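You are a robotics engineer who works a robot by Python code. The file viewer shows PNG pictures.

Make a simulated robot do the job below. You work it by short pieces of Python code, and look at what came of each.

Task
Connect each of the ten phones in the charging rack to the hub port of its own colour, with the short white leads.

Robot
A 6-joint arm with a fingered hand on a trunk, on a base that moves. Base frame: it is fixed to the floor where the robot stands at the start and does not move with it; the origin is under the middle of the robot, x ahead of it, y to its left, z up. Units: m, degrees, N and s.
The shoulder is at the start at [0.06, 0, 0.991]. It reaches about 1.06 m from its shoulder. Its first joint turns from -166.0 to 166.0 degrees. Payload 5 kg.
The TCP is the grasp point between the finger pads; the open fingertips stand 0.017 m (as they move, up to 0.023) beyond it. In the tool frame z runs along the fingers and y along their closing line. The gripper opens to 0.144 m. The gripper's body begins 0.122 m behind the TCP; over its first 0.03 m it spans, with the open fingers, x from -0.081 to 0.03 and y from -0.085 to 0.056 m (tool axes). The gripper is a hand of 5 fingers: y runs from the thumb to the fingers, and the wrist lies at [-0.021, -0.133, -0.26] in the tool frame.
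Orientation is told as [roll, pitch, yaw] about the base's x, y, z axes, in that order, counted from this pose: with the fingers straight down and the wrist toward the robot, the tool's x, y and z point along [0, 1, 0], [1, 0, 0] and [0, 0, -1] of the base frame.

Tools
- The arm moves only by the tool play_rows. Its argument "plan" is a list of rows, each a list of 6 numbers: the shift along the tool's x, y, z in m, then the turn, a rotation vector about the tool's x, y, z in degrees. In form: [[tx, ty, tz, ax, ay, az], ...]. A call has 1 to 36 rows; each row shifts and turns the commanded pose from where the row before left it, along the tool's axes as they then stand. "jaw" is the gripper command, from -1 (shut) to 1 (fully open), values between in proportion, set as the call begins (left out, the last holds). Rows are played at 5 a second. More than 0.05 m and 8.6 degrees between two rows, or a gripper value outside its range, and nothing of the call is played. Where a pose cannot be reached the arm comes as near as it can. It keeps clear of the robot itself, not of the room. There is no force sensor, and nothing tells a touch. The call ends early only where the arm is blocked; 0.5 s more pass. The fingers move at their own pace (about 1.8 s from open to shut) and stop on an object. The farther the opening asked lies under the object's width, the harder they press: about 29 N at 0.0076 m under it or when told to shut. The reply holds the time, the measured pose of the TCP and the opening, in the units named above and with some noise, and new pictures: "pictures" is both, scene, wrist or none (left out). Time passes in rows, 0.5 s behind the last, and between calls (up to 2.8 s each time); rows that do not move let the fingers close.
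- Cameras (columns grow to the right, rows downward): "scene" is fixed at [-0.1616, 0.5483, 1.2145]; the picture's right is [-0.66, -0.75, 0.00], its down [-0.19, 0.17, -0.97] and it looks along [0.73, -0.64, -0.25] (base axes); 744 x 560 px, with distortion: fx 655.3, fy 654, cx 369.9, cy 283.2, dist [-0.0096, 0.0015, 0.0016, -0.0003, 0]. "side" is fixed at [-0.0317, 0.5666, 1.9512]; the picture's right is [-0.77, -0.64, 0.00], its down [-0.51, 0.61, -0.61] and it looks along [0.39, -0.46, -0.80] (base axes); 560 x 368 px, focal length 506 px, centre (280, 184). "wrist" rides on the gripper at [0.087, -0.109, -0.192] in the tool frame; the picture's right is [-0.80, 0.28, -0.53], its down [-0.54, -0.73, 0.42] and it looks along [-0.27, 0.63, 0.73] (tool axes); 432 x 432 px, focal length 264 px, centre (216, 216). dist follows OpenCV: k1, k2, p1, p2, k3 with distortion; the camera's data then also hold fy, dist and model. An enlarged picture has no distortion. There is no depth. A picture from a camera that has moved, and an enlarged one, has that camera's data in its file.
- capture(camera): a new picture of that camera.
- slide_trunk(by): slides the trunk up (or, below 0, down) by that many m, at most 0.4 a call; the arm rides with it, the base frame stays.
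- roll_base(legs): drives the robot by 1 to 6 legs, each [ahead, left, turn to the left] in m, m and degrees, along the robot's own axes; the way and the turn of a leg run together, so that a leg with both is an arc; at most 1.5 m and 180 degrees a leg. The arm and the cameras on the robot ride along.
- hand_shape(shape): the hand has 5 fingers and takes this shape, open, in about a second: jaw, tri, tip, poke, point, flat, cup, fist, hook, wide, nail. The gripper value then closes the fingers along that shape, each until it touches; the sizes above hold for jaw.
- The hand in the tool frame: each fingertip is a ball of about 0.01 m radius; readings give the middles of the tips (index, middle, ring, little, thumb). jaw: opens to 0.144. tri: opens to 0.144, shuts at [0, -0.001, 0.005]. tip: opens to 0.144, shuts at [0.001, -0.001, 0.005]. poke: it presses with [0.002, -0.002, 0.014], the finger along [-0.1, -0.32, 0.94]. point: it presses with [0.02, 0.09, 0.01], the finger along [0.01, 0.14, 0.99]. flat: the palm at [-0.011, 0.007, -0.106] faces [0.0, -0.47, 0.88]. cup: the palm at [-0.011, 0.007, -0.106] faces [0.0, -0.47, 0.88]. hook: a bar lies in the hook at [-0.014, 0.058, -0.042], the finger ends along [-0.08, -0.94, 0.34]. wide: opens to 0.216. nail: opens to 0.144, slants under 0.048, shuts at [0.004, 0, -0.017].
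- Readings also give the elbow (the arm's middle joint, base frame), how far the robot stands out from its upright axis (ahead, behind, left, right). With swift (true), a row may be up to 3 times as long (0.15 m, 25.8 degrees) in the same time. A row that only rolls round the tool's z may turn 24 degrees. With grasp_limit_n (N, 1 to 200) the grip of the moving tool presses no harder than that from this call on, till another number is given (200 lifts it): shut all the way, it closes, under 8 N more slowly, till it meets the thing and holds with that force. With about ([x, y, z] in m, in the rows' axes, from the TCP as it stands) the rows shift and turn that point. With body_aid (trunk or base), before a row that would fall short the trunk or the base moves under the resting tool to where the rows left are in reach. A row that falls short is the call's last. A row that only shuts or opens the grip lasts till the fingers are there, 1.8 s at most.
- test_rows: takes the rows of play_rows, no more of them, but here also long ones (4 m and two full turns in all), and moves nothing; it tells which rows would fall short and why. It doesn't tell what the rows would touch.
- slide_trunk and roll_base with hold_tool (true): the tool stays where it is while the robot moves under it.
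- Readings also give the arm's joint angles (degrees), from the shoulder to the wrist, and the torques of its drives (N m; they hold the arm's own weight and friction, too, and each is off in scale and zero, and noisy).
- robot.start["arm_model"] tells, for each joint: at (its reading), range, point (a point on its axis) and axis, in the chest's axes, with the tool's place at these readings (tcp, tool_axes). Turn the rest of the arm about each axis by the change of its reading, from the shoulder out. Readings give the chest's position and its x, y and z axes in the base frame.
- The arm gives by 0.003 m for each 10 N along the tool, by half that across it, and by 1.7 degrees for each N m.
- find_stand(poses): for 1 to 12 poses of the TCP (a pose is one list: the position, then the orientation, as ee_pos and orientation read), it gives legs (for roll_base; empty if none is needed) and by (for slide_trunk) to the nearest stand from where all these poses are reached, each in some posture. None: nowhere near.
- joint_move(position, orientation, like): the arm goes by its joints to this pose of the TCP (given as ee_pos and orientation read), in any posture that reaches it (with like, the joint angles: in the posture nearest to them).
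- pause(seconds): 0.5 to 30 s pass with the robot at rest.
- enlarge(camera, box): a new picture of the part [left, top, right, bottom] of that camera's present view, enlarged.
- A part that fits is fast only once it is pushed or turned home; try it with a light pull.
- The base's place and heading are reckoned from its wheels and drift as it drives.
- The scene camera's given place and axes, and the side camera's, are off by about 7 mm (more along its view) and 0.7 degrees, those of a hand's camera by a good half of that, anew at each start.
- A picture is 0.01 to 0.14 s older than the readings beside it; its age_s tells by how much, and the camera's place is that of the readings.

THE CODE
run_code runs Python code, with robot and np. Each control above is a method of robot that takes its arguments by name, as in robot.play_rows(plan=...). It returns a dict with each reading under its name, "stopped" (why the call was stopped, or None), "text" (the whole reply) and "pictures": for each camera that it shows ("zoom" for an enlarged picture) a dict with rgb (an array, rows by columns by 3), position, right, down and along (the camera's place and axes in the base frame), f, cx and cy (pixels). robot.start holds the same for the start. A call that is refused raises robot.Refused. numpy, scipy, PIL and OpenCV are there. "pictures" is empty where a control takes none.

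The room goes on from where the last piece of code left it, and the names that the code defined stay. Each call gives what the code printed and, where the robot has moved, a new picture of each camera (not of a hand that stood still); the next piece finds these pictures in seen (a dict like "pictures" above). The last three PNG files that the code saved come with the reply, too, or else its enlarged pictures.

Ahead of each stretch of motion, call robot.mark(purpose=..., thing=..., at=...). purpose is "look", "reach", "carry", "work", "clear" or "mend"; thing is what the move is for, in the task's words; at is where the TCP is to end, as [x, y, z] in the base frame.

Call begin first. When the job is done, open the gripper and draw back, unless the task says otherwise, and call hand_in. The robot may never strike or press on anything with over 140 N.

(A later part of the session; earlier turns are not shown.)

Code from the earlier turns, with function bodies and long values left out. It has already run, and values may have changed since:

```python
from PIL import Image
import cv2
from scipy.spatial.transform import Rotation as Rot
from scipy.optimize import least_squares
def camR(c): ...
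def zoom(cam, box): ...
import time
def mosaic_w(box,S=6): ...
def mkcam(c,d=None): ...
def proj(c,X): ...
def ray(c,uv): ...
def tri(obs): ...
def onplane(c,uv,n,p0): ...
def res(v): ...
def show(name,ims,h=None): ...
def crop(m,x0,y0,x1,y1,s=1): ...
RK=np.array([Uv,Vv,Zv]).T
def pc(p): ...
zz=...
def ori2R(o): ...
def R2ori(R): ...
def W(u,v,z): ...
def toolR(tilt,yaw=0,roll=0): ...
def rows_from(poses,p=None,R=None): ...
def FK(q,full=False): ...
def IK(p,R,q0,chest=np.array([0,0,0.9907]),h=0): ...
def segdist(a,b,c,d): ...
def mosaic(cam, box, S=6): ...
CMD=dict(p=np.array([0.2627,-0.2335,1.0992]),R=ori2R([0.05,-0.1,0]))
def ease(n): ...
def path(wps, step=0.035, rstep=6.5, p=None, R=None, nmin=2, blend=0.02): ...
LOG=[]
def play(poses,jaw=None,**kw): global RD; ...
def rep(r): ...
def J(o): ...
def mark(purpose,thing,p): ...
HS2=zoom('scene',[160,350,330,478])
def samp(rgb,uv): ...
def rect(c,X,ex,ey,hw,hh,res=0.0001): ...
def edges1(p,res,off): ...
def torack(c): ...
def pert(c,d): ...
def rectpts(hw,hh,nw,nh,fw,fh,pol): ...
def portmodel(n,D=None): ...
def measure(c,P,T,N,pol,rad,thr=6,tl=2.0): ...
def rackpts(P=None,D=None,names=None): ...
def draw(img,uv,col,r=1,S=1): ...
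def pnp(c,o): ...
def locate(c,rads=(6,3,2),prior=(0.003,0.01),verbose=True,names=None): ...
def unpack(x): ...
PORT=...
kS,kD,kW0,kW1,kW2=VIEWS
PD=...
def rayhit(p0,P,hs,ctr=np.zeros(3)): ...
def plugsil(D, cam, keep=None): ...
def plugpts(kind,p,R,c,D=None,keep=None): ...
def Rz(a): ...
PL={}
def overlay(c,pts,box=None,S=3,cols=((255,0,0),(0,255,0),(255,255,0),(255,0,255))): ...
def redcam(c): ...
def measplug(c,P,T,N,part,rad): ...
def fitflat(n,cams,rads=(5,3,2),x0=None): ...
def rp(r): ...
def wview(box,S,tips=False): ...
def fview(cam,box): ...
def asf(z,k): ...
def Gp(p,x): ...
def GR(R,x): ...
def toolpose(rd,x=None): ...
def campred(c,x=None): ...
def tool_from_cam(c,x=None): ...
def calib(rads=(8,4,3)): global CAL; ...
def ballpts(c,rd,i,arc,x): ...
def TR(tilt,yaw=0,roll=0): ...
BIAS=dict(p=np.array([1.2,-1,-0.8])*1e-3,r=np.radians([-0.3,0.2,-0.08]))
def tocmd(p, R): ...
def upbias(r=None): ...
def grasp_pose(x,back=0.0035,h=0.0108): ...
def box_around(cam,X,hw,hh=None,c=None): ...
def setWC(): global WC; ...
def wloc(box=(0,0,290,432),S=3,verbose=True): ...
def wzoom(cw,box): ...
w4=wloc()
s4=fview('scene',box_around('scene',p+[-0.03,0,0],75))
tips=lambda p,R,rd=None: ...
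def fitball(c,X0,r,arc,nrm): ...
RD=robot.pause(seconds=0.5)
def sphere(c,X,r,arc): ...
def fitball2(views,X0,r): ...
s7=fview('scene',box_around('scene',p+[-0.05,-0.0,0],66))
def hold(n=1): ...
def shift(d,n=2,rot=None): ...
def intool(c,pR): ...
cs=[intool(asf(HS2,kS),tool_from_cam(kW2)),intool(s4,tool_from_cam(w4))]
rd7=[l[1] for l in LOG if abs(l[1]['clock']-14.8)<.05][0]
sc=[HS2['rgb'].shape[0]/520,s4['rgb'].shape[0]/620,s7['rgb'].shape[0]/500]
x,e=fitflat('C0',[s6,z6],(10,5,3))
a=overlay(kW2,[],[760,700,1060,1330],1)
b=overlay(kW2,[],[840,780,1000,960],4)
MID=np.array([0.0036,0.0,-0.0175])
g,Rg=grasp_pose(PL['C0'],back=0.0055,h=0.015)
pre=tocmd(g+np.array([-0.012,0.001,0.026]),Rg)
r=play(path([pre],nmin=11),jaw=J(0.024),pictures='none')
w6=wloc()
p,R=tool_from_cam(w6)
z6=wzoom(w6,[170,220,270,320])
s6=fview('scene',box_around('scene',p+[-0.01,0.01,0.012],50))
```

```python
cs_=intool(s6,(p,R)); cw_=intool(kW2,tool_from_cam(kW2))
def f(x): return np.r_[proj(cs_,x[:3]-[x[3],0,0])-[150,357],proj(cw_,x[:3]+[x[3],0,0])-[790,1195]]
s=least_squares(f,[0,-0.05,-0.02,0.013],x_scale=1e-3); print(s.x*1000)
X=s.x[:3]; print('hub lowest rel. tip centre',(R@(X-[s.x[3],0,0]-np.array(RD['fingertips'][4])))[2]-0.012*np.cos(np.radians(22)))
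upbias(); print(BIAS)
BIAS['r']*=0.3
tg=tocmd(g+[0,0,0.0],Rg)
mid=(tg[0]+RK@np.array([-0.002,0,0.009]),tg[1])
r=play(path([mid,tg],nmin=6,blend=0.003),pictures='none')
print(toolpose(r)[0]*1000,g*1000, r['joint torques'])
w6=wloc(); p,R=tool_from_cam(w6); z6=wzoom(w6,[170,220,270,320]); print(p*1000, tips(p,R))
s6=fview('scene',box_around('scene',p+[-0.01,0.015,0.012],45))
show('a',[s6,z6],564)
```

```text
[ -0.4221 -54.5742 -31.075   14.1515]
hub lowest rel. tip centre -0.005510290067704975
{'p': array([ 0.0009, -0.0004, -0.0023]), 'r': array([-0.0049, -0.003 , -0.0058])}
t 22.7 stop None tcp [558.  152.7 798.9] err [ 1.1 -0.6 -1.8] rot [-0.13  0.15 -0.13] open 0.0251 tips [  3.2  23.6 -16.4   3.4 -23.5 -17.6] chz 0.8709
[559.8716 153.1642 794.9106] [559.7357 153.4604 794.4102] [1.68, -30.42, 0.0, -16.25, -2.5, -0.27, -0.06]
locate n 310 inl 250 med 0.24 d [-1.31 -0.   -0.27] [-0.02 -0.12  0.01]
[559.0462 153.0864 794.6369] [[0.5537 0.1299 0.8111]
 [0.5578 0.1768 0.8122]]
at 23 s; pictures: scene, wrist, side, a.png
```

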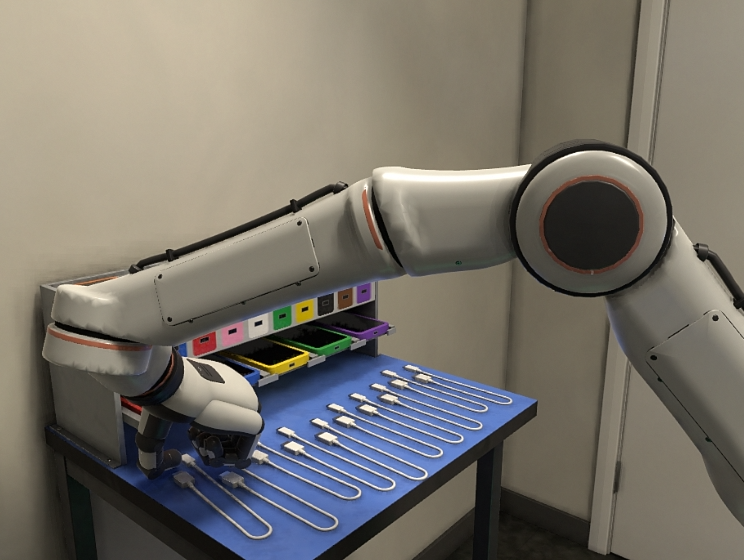

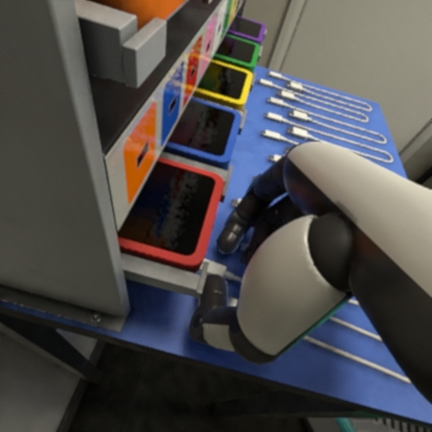

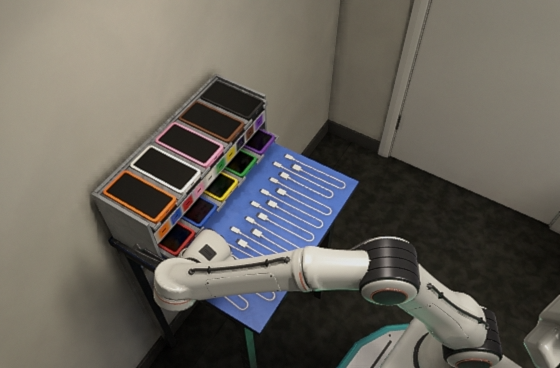

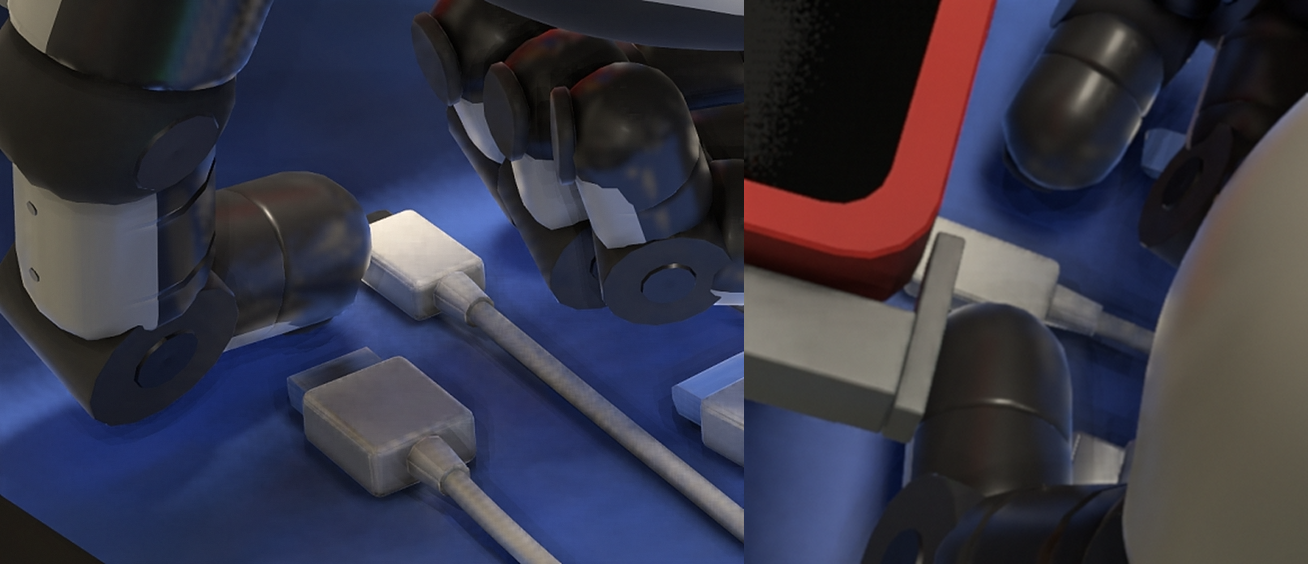

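```python
r=play(shift([0,0,-0.0035],2),pictures='none'); print(r['joint torques'])
r=play(hold(1),jaw=-1,grasp_limit_n=5,pictures='none'); print(r['joint torques'])
w6=wloc(); p,R=tool_from_cam(w6); z6=wzoom(w6,[180,225,260,305]); print(p*1000, tips(p,R))
s6=fview('scene',box_around('scene',p+[-0.005,0.005,0.01],30))
show('a',[s6,z6],564)
```

```text
t 23.3 stop None tcp [556.4 152.7 795.5] err [-0.5 -0.7 -1.7] rot [-0.13  0.15 -0.03] open 0.0251 tips [  3.2  23.6 -16.4   3.4 -23.5 -17.6] chz 0.8709
[1.41, -29.68, 0.26, -16.81, -2.53, -0.33, 0.01]
t 25.0 stop None tcp [558.4 152.5 795.2] err [ 1.5 -0.9 -2. ] rot [-0.12  0.25 -0.13] open 0.0049 tips [  5.3  12.3 -16.3   2.4 -15.9 -18.8] chz 0.8709
[1.16, -29.79, 0.43, -16.16, -2.33, -0.02, -0.1]
locate n 293 inl 238 med 0.21 d [-0.62 -0.2  -1.55] [ 0.04 -0.18 -0.01]
[560.3782 152.8627 789.5025] [[0.5581 0.1407 0.8066]
 [0.5571 0.1691 0.8078]]
at 25 s; pictures: scene, wrist, side, a.png
```

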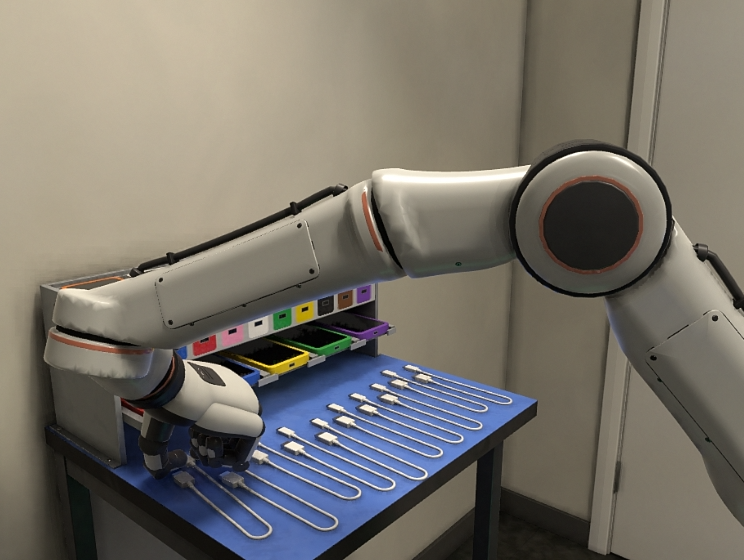

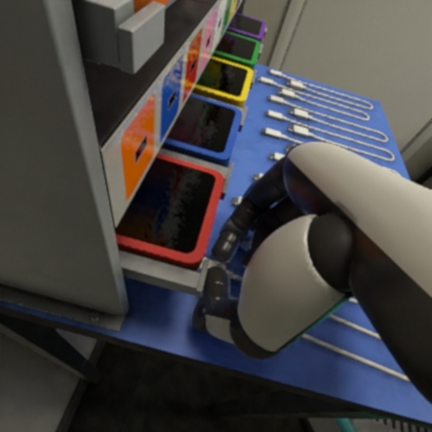

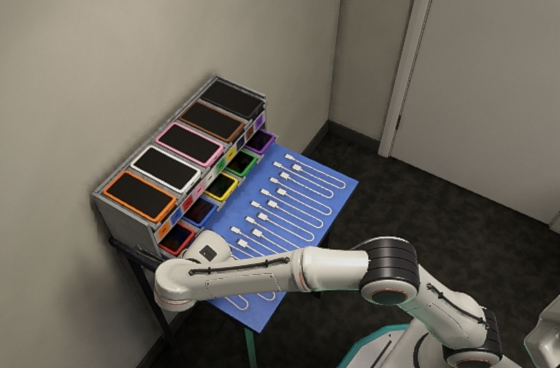

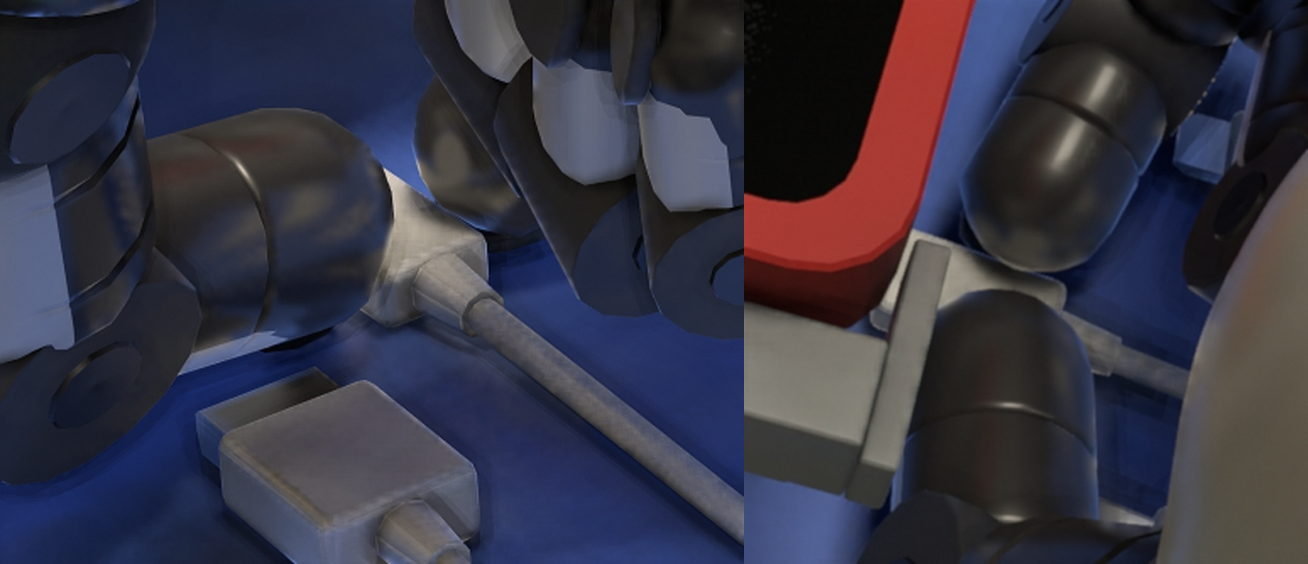

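```python
r=play(hold(2)+shift([0,0,-0.004],3),jaw=J(0.016),pictures='none'); print(r['joint torques'])
w6=wloc(); p,R=tool_from_cam(w6); z6=wzoom(w6,[180,225,260,305]); print(p*1000, toolpose(r)[0]*1000, tips(p,R))
s6=fview('scene',box_around('scene',p+[-0.005,0.005,0.01],30))
show('a',[s6,z6],564)
```

```text
t 27.0 stop None tcp [558.  153.6 793.3] err [1.1 0.3 0.1] rot [-0.13  0.15 -0.03] open 0.0171 tips [  4.7  18.3 -17.    3.9 -19.  -18.5] chz 0.871
[0.4, -26.65, 0.3, -14.17, -1.58, -0.18, -0.12]
locate n 291 inl 244 med 0.22 d [ 0.5  -0.97  0.92] [ 0.12 -0.06  0.13]
[560.8418 153.5167 789.9609] [559.8854 154.0677 789.2877] [[0.5573 0.1354 0.8075]
 [0.5593 0.1727 0.8086]]
at 27 s; pictures: scene, wrist, side, a.png
```

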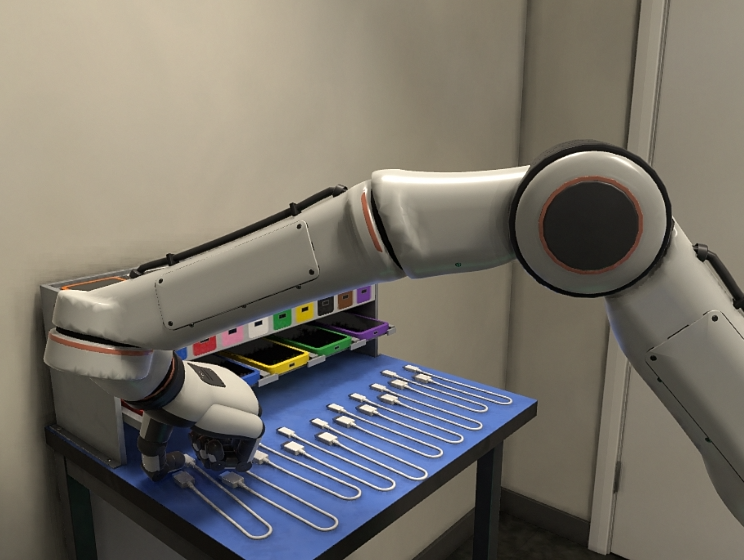

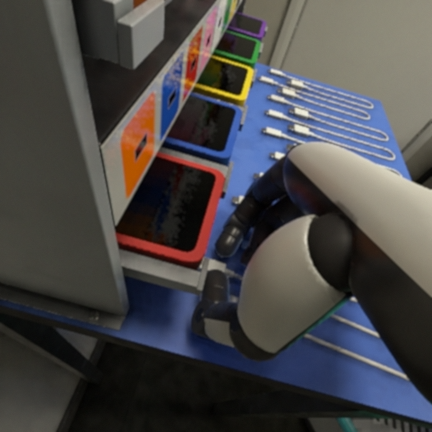

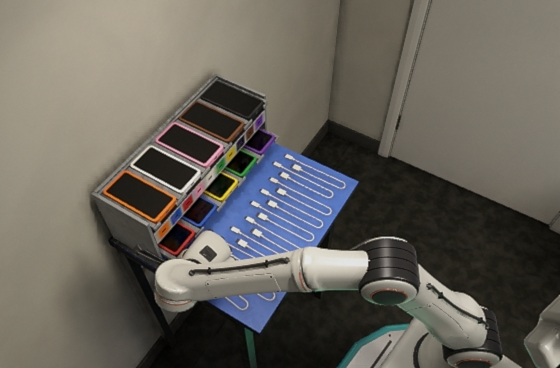

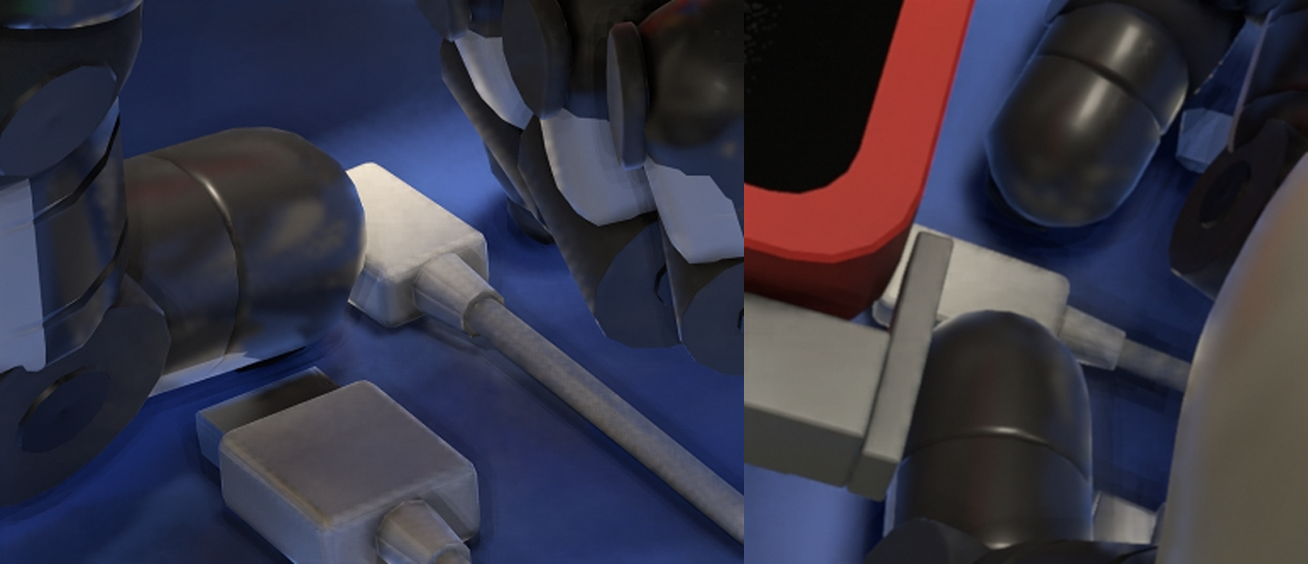

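```python
r=play(hold(1),jaw=-1,grasp_limit_n=5,pictures='none'); print(r['joint torques'])
z6a=wzoom(w6,[180,225,260,305]); s6a=fview('scene',box_around('scene',p+[-0.005,0.005,0.01],30))
mark('carry','narrow plug of a white lead',CMD['p']+RK@np.array([-0.012,0,0.02]))
r=play(path([(CMD['p']+RK@np.array([-0.001,0,0.009]),CMD['R']),(CMD['p']+RK@np.array([-0.014,0,0.02]),CMD['R'])],step=0.008,blend=0.003),pictures='none'); print(r['joint torques'])
w6=wloc(); p,R=tool_from_cam(w6); z6=wzoom(w6,[180,225,260,305]); print(p*1000, toolpose(r)[0]*1000, tips(p,R))
s6=fview('scene',box_around('scene',p+[-0.005,0.005,0.01],30))
show('a',[s6a,z6a],450);show('b',[s6,z6],450)
```

```text
t 27.7 stop None tcp [557.6 154.2 793.9] err [0.7 0.8 0.7] rot [ 0.05 -0.06 -0.03] open 0.0064 tips [  5.2  12.9 -15.4   4.  -15.5 -18.1] chz 0.871
[1.67, -26.1, -0.11, -14.02, -1.64, 0.01, -0.26]
t 29.0 stop None tcp [543.6 152.1 813. ] err [ 0.7 -1.3 -0.2] rot [-0.14  0.05 -0.03] open 0.0058 tips [  4.5  11.8 -16.    3.3 -15.4 -18. ] chz 0.8709
[0.45, -28.58, 0.38, -17.33, -2.61, -0.27, -0.1]
locate n 354 inl 285 med 0.3 d [-0.57 -0.48  0.76] [ 0.06 -0.08  0.05]
[545.3212 152.2563 809.7147] [545.5183 152.5282 809.0931] [[0.5425 0.1407 0.8262]
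 [0.543  0.1679 0.8276]]
at 29 s; pictures: scene, wrist, side, a.png, b.png
```

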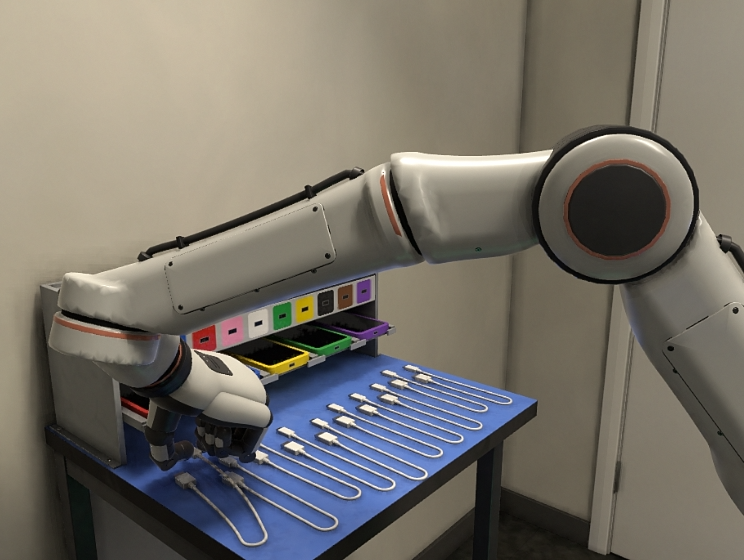

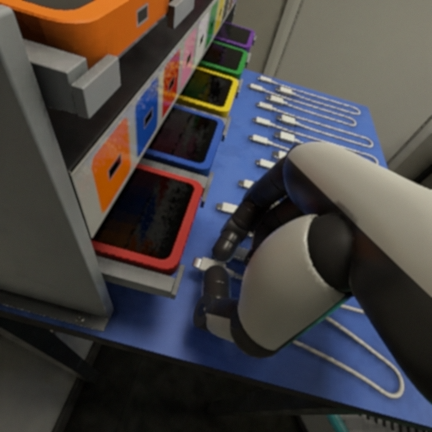

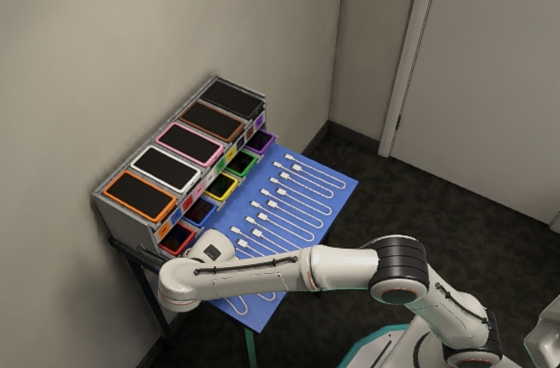

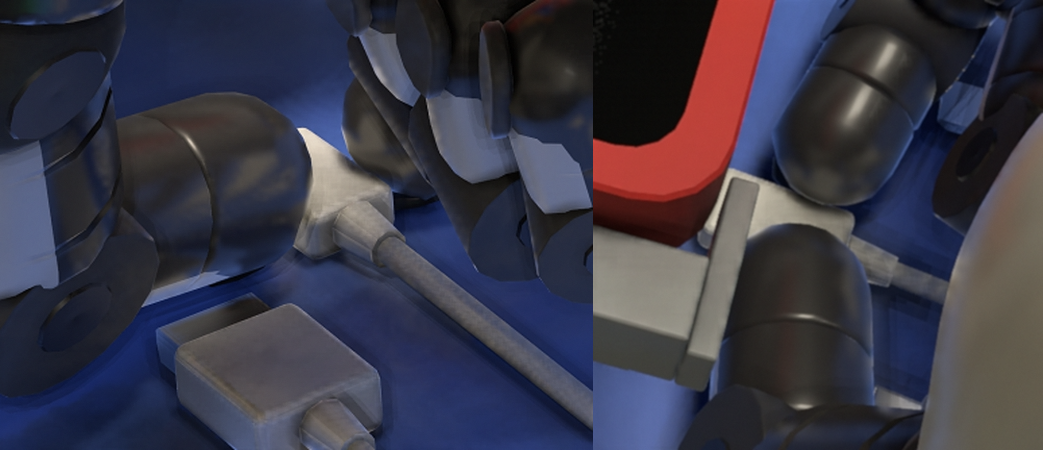

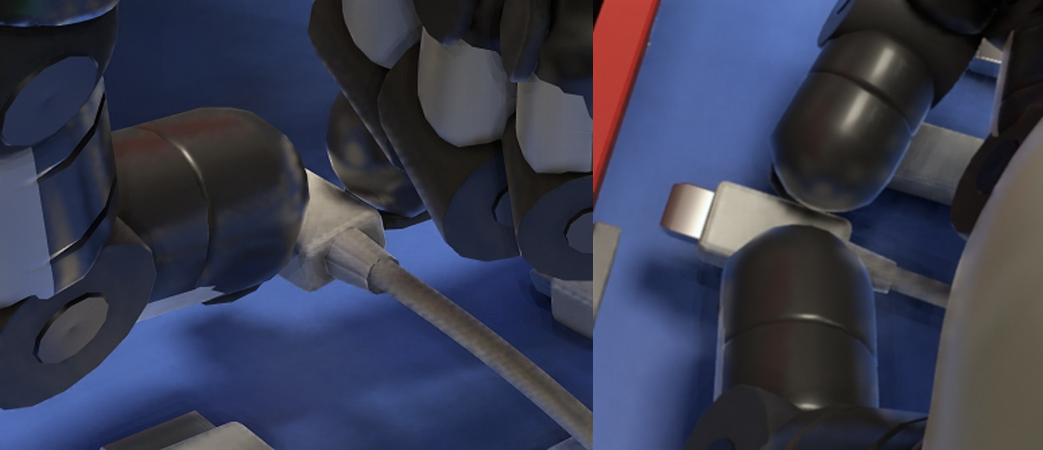

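```python
def occl(c,P,caps):
    o=np.zeros(len(P),bool)
    d=c['p']-P; L=np.linalg.norm(d,axis=1); d=d/L[:,None]
    for a,b,r in caps:
        for t in np.linspace(0,1,8):
            X=a+(b-a)*t; s=np.sum((X-P)*d,1); dist=np.linalg.norm(X-P-s[:,None]*d,axis=1)
            o|=(s>0)&(dist<r)
    return o
def handcaps(p,R,rd):
    f=np.array(rd['fingertips']); g=lambda x:p+R@np.array(x)
    return [(g(f[4]),g(f[4]+[-.0035,-.031,-.0135]),0.0122),(g(f[0]),g(f[0]+[0.002,.018,-.012]),0.0105),(g(f[4]+[-.0035,-.031,-.0135]),g([0.0,-0.06,-0.08]),0.016)]
def fitplug(k,p,R,cams,caps=(),rads=(10,6,3,2),prior=(0.004,0.15),verbose=True,part_w=(1,.5,.7)):
    x=np.zeros(6); un=lambda x:(p+x[:3],Rot.from_rotvec(x[3:]).as_matrix()@R)
    for rad in rads:
        ms=[]
        for c in cams:
            P,T,N,part,keep=plugpts(k,*un(x),c); m,nn,ok=measplug(c,P,T,N,part,rad); ok&=~occl(c,P,caps)
            ms.append((c,keep,m,nn,ok,np.array(part_w)[part]))
        f=lambda x:np.concatenate([(np.sum((proj(c,plugpts(k,*un(x),c,keep=keep)[0])-m)*nn,1)*w)[ok] for c,keep,m,nn,ok,w in ms]+[x[:3]/prior[0]*.4,x[3:]/prior[1]*.4])
        s=least_squares(f,x,loss='cauchy',f_scale=max(rad/4,.6),x_scale=[1e-3]*3+[.05]*3); x=s.x
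    q,Q=un(x); C=np.linalg.inv(s.jac.T@s.jac)*.5**2
    if verbose: print('plug',np.round(q*1000,2),'rpy',np.round(Rot.from_matrix(Q).as_euler('xyz',degrees=True),1),'n',[int(m[4].sum()) for m in ms],'med',round(np.median(np.abs(s.fun[:-6])),2),'sd',np.round(np.sqrt(np.diag(C))*np.r_[[1000]*3,[57.3]*3],2))
    return q,Q
def plugov(k,q,Q,c,caps=(),half=None,S=2,extra=()):
    P=plugpts(k,q,Q,c)[0]; P=P[~occl(c,P,caps)]
    uv=proj(c,q); h=half or 0.026*c['f']/np.linalg.norm(q-c['p'])
    return overlay(c,[P]+list(extra),[uv[0]-h*1.2,uv[1]-h*.9,uv[0]+h*1.2,uv[1]+h*.9],S)
caps=handcaps(p,R,RD)
q0=p+R@MID+np.array([0.0055,0,-0.0075]); Q0=Rz(PL['C0'][2])
q,Q=fitplug('C',q0,Q0,[z6,s6],caps,rads=(14,10,6,3,2))
show('a',[plugov('C',q,Q,z6,caps),plugov('C',q,Q,s6,caps)],560)
```

```text
plug [548.49 153.71 817.86] rpy [19.1  5.8 -4.8] n [26, 11] med 0.23 sd [0.08 0.11 0.18 1.15 1.06 1.05]
at 29 s; pictures: a.png
```

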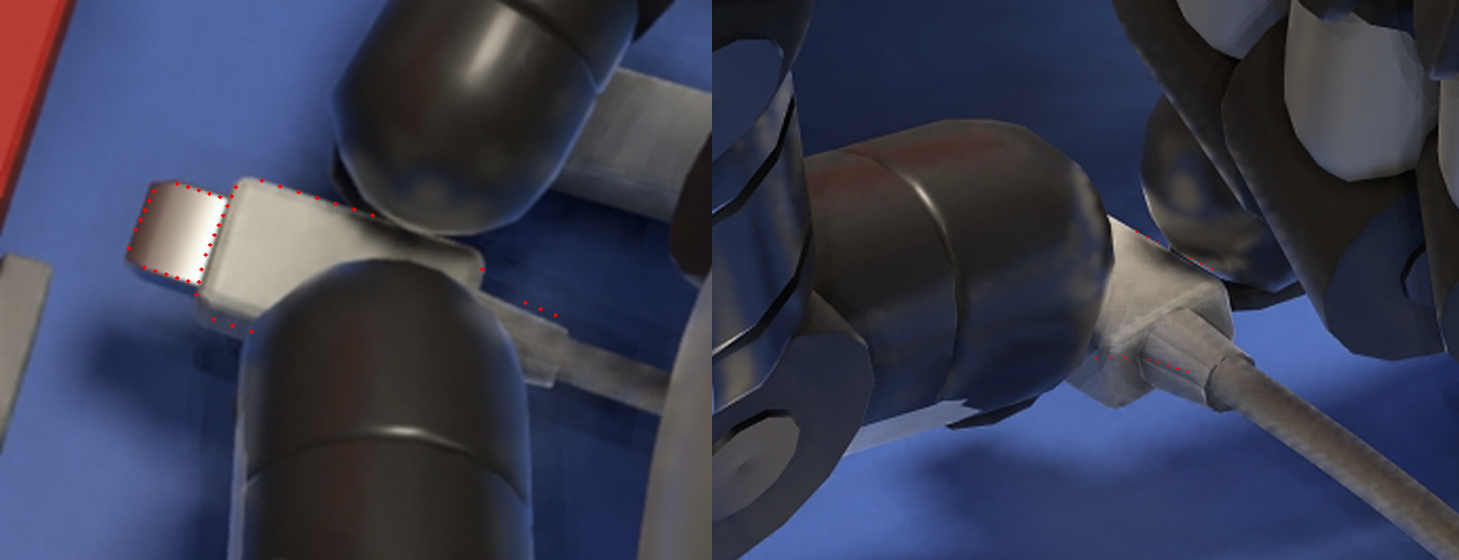

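```python
def build_edges(D):
    E=np.eye(3); o=[]
    def box(ctr,hs,r,cnt,part,spans):
        for ax in range(3):
            b,c=[k for k in range(3) if k!=ax]
            for sb in (-1,1):
                for sc in (-1,1):
                    if part==1 and ax!=0 and sb<0: continue
                    e=ctr+E[b]*sb*(hs[b]-r)+E[c]*sc*(hs[c]-r)
                    if part==1 and ax!=0: e=e-E[c]*sc*D['ch']
                    for t in np.linspace(*spans[ax],cnt[ax]): o.append((e+E[ax]*t*(hs[ax]-r),E[ax],E[b]*sb,E[c]*sc,r,part))
    hs=np.array([D['l'],D['w'],D['h']]); mh=np.array([D['ml']/2,D['mw'],D['mh']]); mc=np.array([D['l']+D['ml']/2,0,0])
    box(np.zeros(3),hs,D['r'],(16,10,5),0,[(-.97,.97),(-.95,.95),(-.9,.9)])
    box(mc,mh,.0003,(6,7,1),1,[(-.85,.45),(-.7,.7),(0,0)])
    for s in (-1,1):
        for t in np.linspace(.15,.88,7): o.append((np.array([-D['l']-t*D['cl'],0,0]),E[0],s*E[1],np.zeros(3),D['c1']*(1-t)+D['c2']*t,2))
    return [np.array([x[k] for x in o]) for k in range(6)]+[hs,mh,mc]
PD['A']['ch']=0.0008; PD['C']['ch']=0.0005; PD['A']['ml']=0.0087; PD['C']['ml']=0.0065
EDG={k:build_edges(PD[k]) for k in 'AC'}
def plugpts(kind,p,R,c,D=None,keep=None):
    e,T,b1,b2,r,part,hs,mh,mc=EDG[kind]; D=PD[kind]; cam=R.T@(c['p']-p)
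    n=np.cross(T,cam-e); n/=np.linalg.norm(n,axis=1)[:,None]
    d1=np.sum(n*b1,1); d2=np.sum(n*b2,1); sg=np.where(d1+d2<0,-1,1)
    sg=np.where(part==2,b1[:,1],sg); n=n*sg[:,None]; P=e+n*r[:,None]
    if keep is None:
        good=((d1*sg>=0)&(d2*sg>=0))|(part==2)
        Po=P+n*0.0006; dirs=cam-Po; dirs/=np.linalg.norm(dirs,axis=1)[:,None]; far=Po-dirs*0.05
        ch=np.array([D['cl']/2+.004,.0028,.0028]); cc=np.array([-D['l']-D['cl']/2-.004,0,0])
        keep=good&np.where(part==0,~(rayhit(cam,far,ch,cc)|rayhit(cam,Po,mh,mc)),~rayhit(cam,far,hs))
    return P[keep]@R.T+p,T[keep]@R.T,n[keep]@R.T,part[keep],keep
def capmask(c,caps):
    m=np.zeros(c['rgb'].shape[:2],np.uint8)
    for a,b,r in caps:
        for t in np.linspace(0,1,12):
            X=a+(b-a)*t; uv=proj(c,X); dep=(X-c['p'])@c['R'][2]
            cv2.circle(m,(int(uv[0]),int(uv[1])),int(r*c['f']/dep),1,-1)
    return m
def prep(c,caps,X,sig):
    im=np.log(c['rgb'].astype(np.float32)+25)
    mm=c['f']/np.linalg.norm(X-c['p'])/1000
    out=[]
    for s in sig:
        g=cv2.GaussianBlur(im,(0,0),max(s*mm,1.)); k=max(s*mm,1.)
        out.append((cv2.Sobel(g,cv2.CV_32F,1,0,ksize=3)/8*k,cv2.Sobel(g,cv2.CV_32F,0,1,ksize=3)/8*k))
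    return out,capmask(c,caps)
def pscore(k,q,Q,cams,pp,lev):
    tot=0
    for c,(gs,mask) in zip(cams,pp):
        P,T,N,part,_=plugpts(k,q,Q,c); uv=proj(c,P); t=proj(c,P+T*1e-4)-uv; t/=np.linalg.norm(t,axis=1)[:,None]+1e-12
        n=np.c_[-t[:,1],t[:,0]]; n*=np.sign(np.sum(n*(proj(c,P+N*1e-4)-uv),1))[:,None]
        h,w=mask.shape; i=np.clip(np.round(uv[:,1]).astype(int),0,h-1); j=np.clip(np.round(uv[:,0]).astype(int),0,w-1)
        gx,gy=gs[lev]; gn=gx[i,j]*n[:,:1]+gy[i,j]*n[:,1:]; gt=gx[i,j]*t[:,:1]+gy[i,j]*t[:,1:]
        a=np.linalg.norm(gn,axis=1)-1.5*np.linalg.norm(gt,axis=1)
        a=np.where((part!=1)&(gn[:,0]>0),a*0.5,a)
        v=np.tanh(np.maximum(a,0)/0.18)-0.35
        tot+=np.sum(v*(mask[i,j]==0)*np.where(part==1,.7,1))
    return tot
def gfit(k,q0,Q0,cams,caps,sd=(0.0015,0.001,0.0015,0.2,0.1,0.06),seed=0,iters=14,pop=120):
    pp=[prep(c,caps,q0,(0.45,0.25,0.13)) for c in cams]; sd=np.array(sd); rs=np.random.RandomState(seed)
    un=lambda x:(q0+x[:3],Rot.from_rotvec(x[3:]).as_matrix()@Q0)
    mu=np.zeros(6); C=np.diag(sd**2); best=None
    for it in range(iters):
        lev=min(2,it*3//iters); n=pop*(3 if it==0 else 1)
        X=rs.multivariate_normal(mu,C,n)
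        if best is not None: X[0]=best
        sc=np.array([pscore(k,*un(x),cams,pp,lev)-0.3*np.sum((x/sd)**2) for x in X]); o=np.argsort(-sc)[:pop//6]; best=X[o[0]]
        C=0.3*C+0.7*((X[o]-mu).T@(X[o]-mu)/len(o)); mu=X[o].mean(0)
    return un(best)+(sc.max(),)
def rpy(Q): return np.round(Rot.from_matrix(Q).as_euler('xyz',degrees=True),1)
t0=time.time()
for sd_ in range(3):
    q,Q,sc=gfit('C',q0,Q0,[z6,s6],caps[:1]+caps[2:],seed=sd_); print(q*1000,rpy(Q),sc,time.time()-t0)
q,Q=fitplug('C',q,Q,[z6,s6],caps[:1]+caps[2:],rads=(3,2))
show('a',[plugov('C',q,Q,z6,caps[:1],S=3),plugov('C',q,Q,s6,caps[:1],S=1)],560)
```

```text
[548.4961 153.1184 815.6699] [-5.7  3.  -3.5] 14.072493906713158 2.4236814975738525
[548.5092 153.2466 815.8773] [-5.7  1.7 -2.7] 13.858845088518441 4.650928497314453
[548.5456 153.8019 817.5214] [13.3  2.  -3.7] 12.330936696863166 6.695046424865723
plug [548.52 153.69 817.8 ] rpy [20.1 -0.9 -1.5] n [38, 16] med 0.17 sd [0.07 0.07 0.14 0.81 0.75 0.54]
at 29 s; pictures: a.png
```

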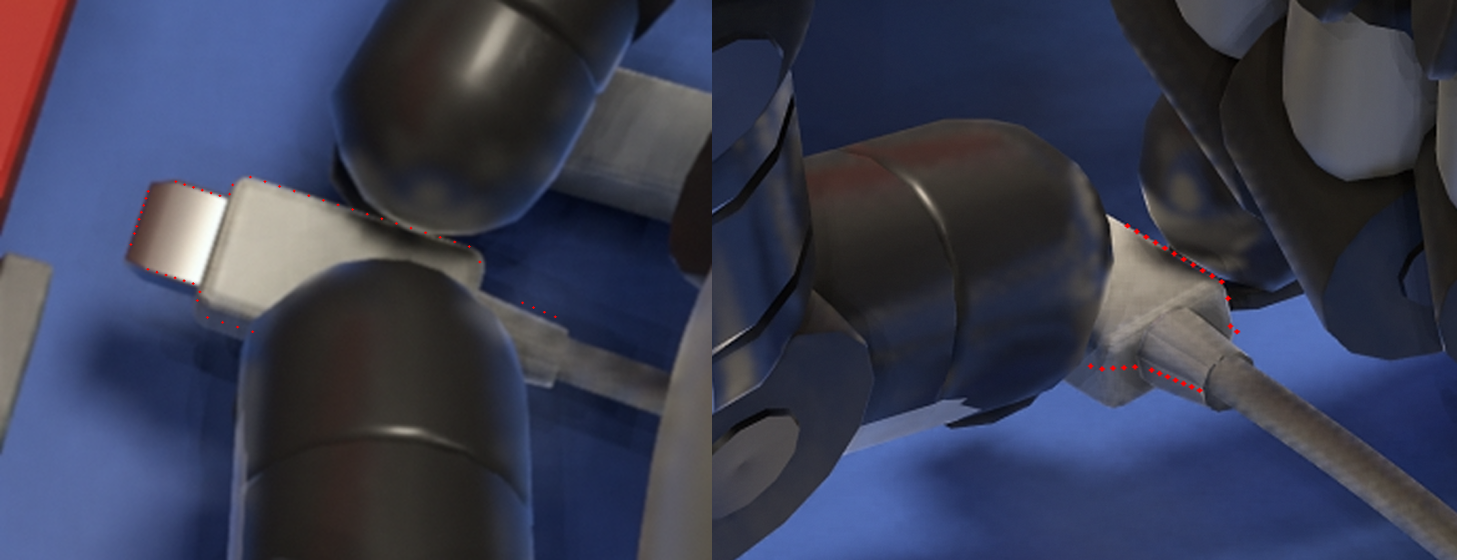

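```python
def bestfit(k,q0,Q0,cams,caps,n=4,refine=True,**kw):
    res=[gfit(k,q0,Q0,cams,caps,seed=i,**kw) for i in range(n)]; res.sort(key=lambda r:-r[2])
    for q,Q,sc in res: print('  ',np.round(q*1000,2),rpy(Q),round(sc,1))
    q,Q,_=res[0]
    if refine: q,Q=fitplug(k,q,Q,cams,caps,rads=(2.5,2),prior=(0.001,0.05))
    return q,Q
q,Q=bestfit('C',q0+[0,-0.0005,-0.002],Rot.from_euler('xz',[-5,-4],degrees=True).as_matrix(),[z6,s6],caps[:1]+caps[2:])
show('a',[plugov('C',q,Q,z6,caps[:1],S=2),plugov('C',q,Q,s6,caps[:1],S=1)],560)
```

```text
[548.51 153.07 815.73] [-6.1  1.7 -3. ] 17.8
   [548.51 153.1  815.76] [-5.8  1.7 -3. ] 17.7
   [548.53 153.11 815.76] [-5.8  2.2 -3. ] 17.0
   [548.48 153.1  815.73] [-6.1  1.8 -2.9] 16.6
plug [548.35 153.15 815.76] rpy [-4.3 -0.7 -1.6] n [40, 20] med 0.4 sd [0.08 0.08 0.11 1.17 0.73 0.47]
at 29 s; pictures: a.png
```

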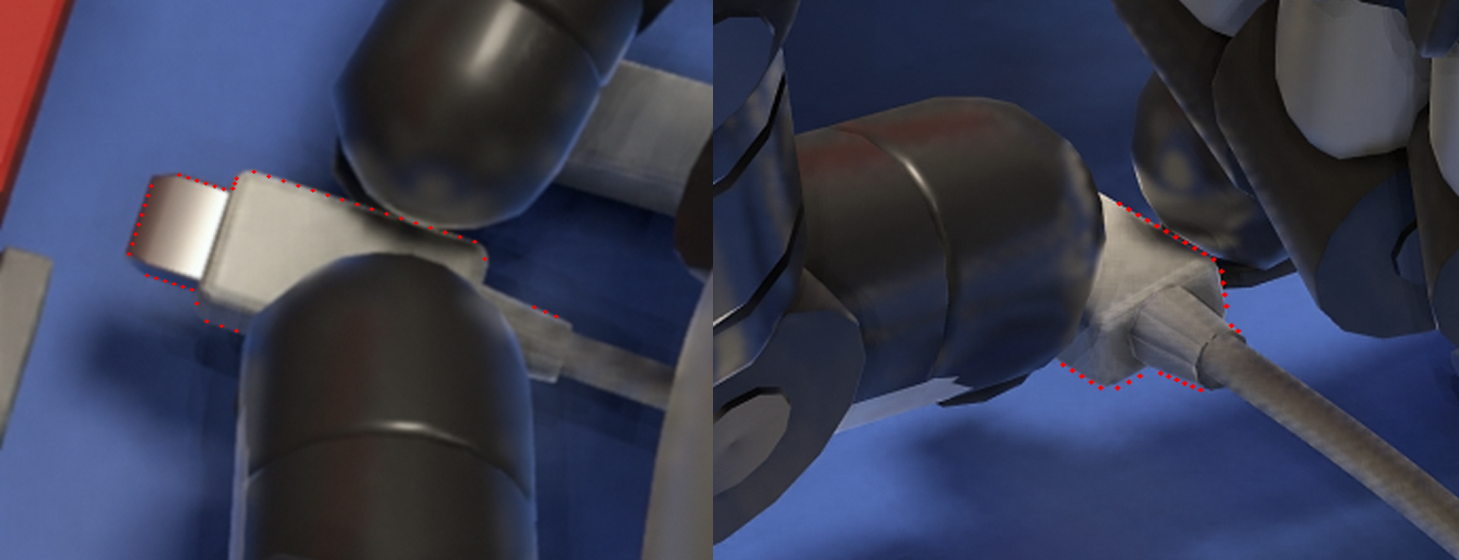

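```python
q,Q=bestfit('C',q,Q,[z6,s6],caps[:1]+caps[2:],n=1,refine=False)
IN=(R.T@(q-p),R.T@Q); print(IN[0]*1000)
def seeplug(k,n=2,sd=(0.001,0.0008,0.001,0.08,0.06,0.04),use_scene=True,name='a',wl=None,usecam=True,extra=()):
    global IN,cw,zz,ss,PQ,TP
    cw=wloc() if wl is None else wl; p,R=tool_from_cam(cw); TP=(p,R)
    q=p+R@IN[0]; Q=R@IN[1]
    zz=wzoom(cw,box_around('wrist',q+[0.002,0,0],36)); cams=[zz]
    ss=fview('scene',box_around('scene',q,40))
    if use_scene: cams.append(ss)
    caps=handcaps(p,R,RD); caps=caps[:1]+caps[2:]
    q,Q=bestfit(k,q,Q,cams,caps,n=n,refine=False,sd=sd)
    IN=(R.T@(q-p),R.T@Q); PQ=(q,Q); tip=q+Q[:,0]*(PD[k]['l']+PD[k]['ml'])
    print('in hand',np.round(IN[0]*1000,2),'tip',np.round(tip*1000,2),'tool cam-rd',np.round((p-toolpose(RD)[0])*1000,2))
    show(name,[plugov(k,q,Q,zz,caps[:1],S=2,extra=extra),plugov(k,q,Q,ss,caps[:1],S=2,extra=extra)],480)
r=play(hold(3),jaw=-1,grasp_limit_n=14,pictures='none')
seeplug('C')
```

```text
[548.52 153.09 815.77] [-6.6  1.8 -3.1] 18.7
[ 5.1486 -1.1155 -4.4573]
t 29.8 stop None tcp [543.7 152.1 812.9] err [ 0.8 -1.3 -0.3] rot [-0.03  0.14 -0.03] open 0.0054 tips [  4.5  11.8 -16.    3.4 -14.7 -17.5] chz 0.8709
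locate n 355 inl 287 med 0.28 d [-0.92 -0.36  1.13] [ 0.05 -0.06  0.05]
   [548.61 153.21 816.22] [-7.1  1.9 -2.8] 16.0
   [548.6  153.22 816.23] [-7.2  1.9 -2.7] 15.7
in hand [ 5.57 -1.22 -4.45] tip [565.83 152.36 815.65] tool cam-rd [-0.62 -0.19  1.01]
at 30 s; pictures: scene, wrist, side, a.png
```

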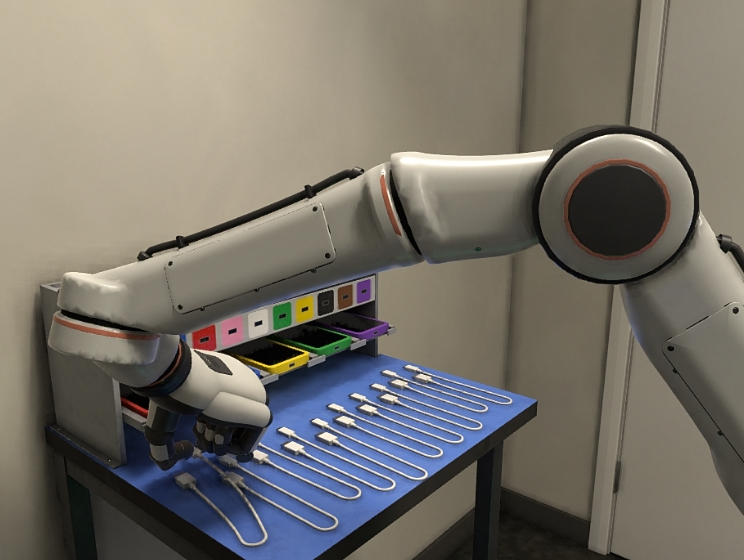

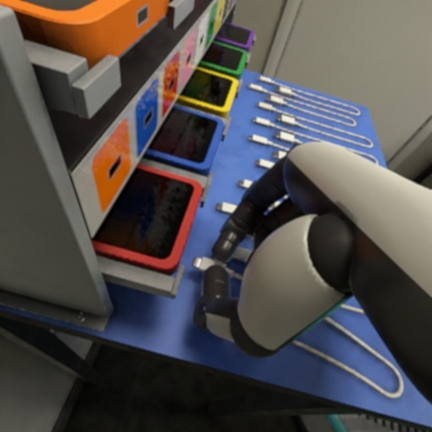

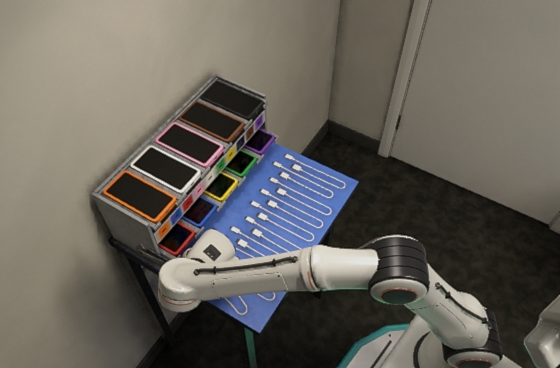

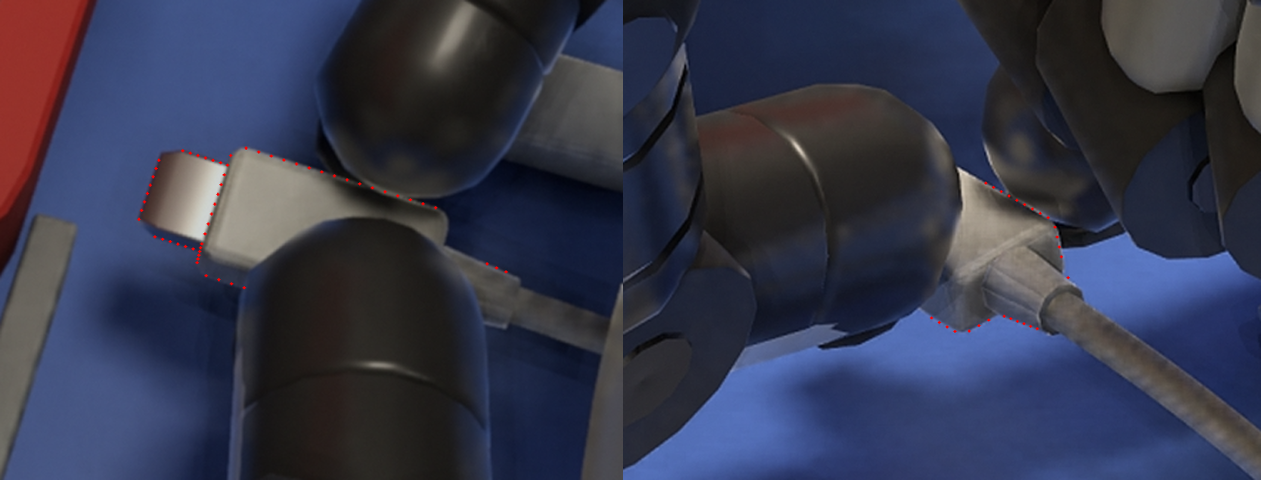

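```python
def tool_for(k,tip,Q=np.eye(3)):
    q=tip-Q[:,0]*(PD[k]['l']+PD[k]['ml']); R=Q@IN[1].T
    return q-R@IN[0],R
def cmd_for(k,tip,Q=np.eye(3)):
    # command that brings the plug tip to 'tip', from the present seen pose (differential)
    p,R=tool_for(k,tip,Q); p0,R0_=TP
    return CMD['p']+RK@(p-p0), RK@(R@R0_.T)@RK.T@CMD['R']
port=PORT['Pred']
t1=cmd_for('C',port+[-0.012,0,-0.003]); t2=cmd_for('C',port+[-0.005,0,0.0005])
mark('carry','narrow plug to the red phone',t2[0])
r=play(path([t1,t2],step=0.012,blend=0.004)+[t2],pictures='none')
seeplug('C'); print(port*1000)
```

```text
t 31.4 stop None tcp [546.4 154.1 860.5] err [ 0.7  0.7 -2.6] rot [-0.35  0.22 -0.23] open 0.0048 tips [  4.5  11.8 -16.    3.4 -14.7 -17.5] chz 0.8709
locate n 433 inl 349 med 0.29 d [ 0.73 -1.46 -0.33] [ 0.08 -0.08 -0.03]
   [551.84 152.8  864.67] [ 6.8  0.9 -0.6] 17.7
   [551.87 152.73 864.53] [ 5.8  2.  -1.1] 17.1
in hand [ 5.59 -0.55 -6.68] tip [569.09 152.62 864.39] tool cam-rd [ 0.98 -1.12 -0.46]
[573.4243 152.614  865.8363]
at 31 s; pictures: scene, wrist, side, a.png
```

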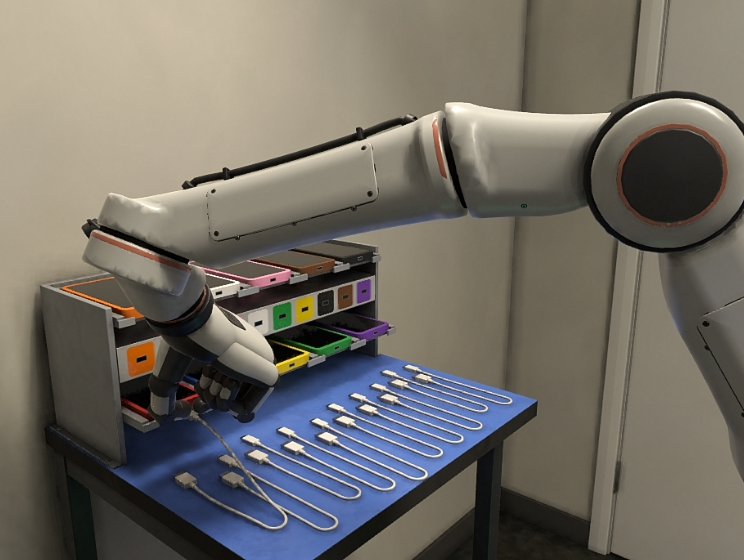

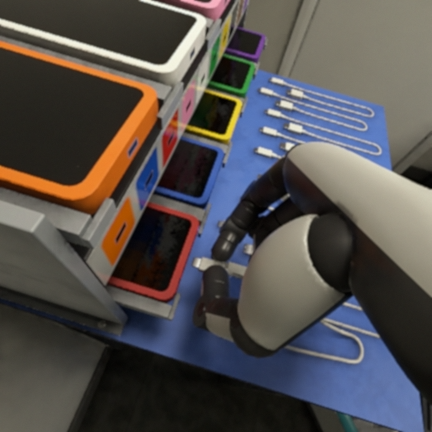

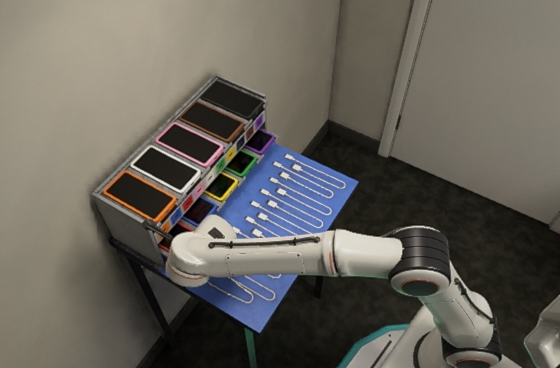

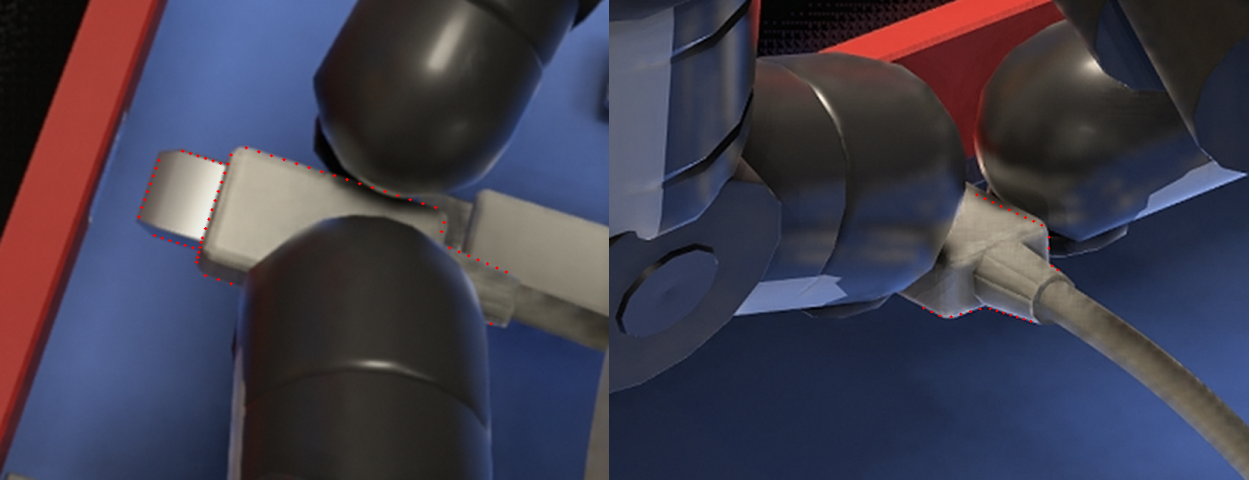

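```python
def rackov(c,S=1,box=None):
    P,T,N,pol,ids=rackpts(); m,n,ok=measure(c,P,T,N,pol,2); e=np.sum((proj(c,P)-m)*n,1)
    h,w=c['rgb'].shape[:2]
    return overlay(c,[P[ok&(np.abs(e)<.6)],P[ok&(np.abs(e)>=.6)]],box or [0,0,w,h],S,cols=((0,255,0),(255,0,255)))
Image.fromarray(rackov(cw,2,[150,100,800,950])[::1,::1]).save('a.png')
print(cw['rgb'].shape, RD['text'])
```

```text
(1296, 870, 3) clock: 31.4
ee_pos: [0.5195, 0.229, 0.8605]
orientation: [23.4, 7.0, -84.7]
opening: 0.0048
shape: nail
fingertips: [[0.0045, 0.0118, -0.016], [-0.0123, -0.0041, -0.0826], [-0.0349, -0.0059, -0.0927], [-0.0528, -0.0084, -0.1003], [0.0034, -0.0147, -0.0175]]
joint angles: [-33.4, 23.3, 0.0, 82.4, -64.5, 89.5, 111.4]
joint torques: [0.72, -27.98, 0.11, -17.39, -2.38, -0.65, 0.03]
elbow: [0.0462, 0.0969, 1.18]
joints allow a turn about the tool's z of: [110.0, -90.0]
trunk travel left (down, up): [-0.28, 0.31]
robot x, y, heading: [-0.1602, -0.0016, -0.3]
stands out: [0.692, 0.319, 0.387, 0.319]
chest position: [-0.1597, 0.0016, 0.8709]
chest axes: [[1.0, -0.0007, -0.001], [0.0007, 1.0, -0.0012], [0.001, 0.0012, 1.0]]
at 31 s; pictures: a.png
```

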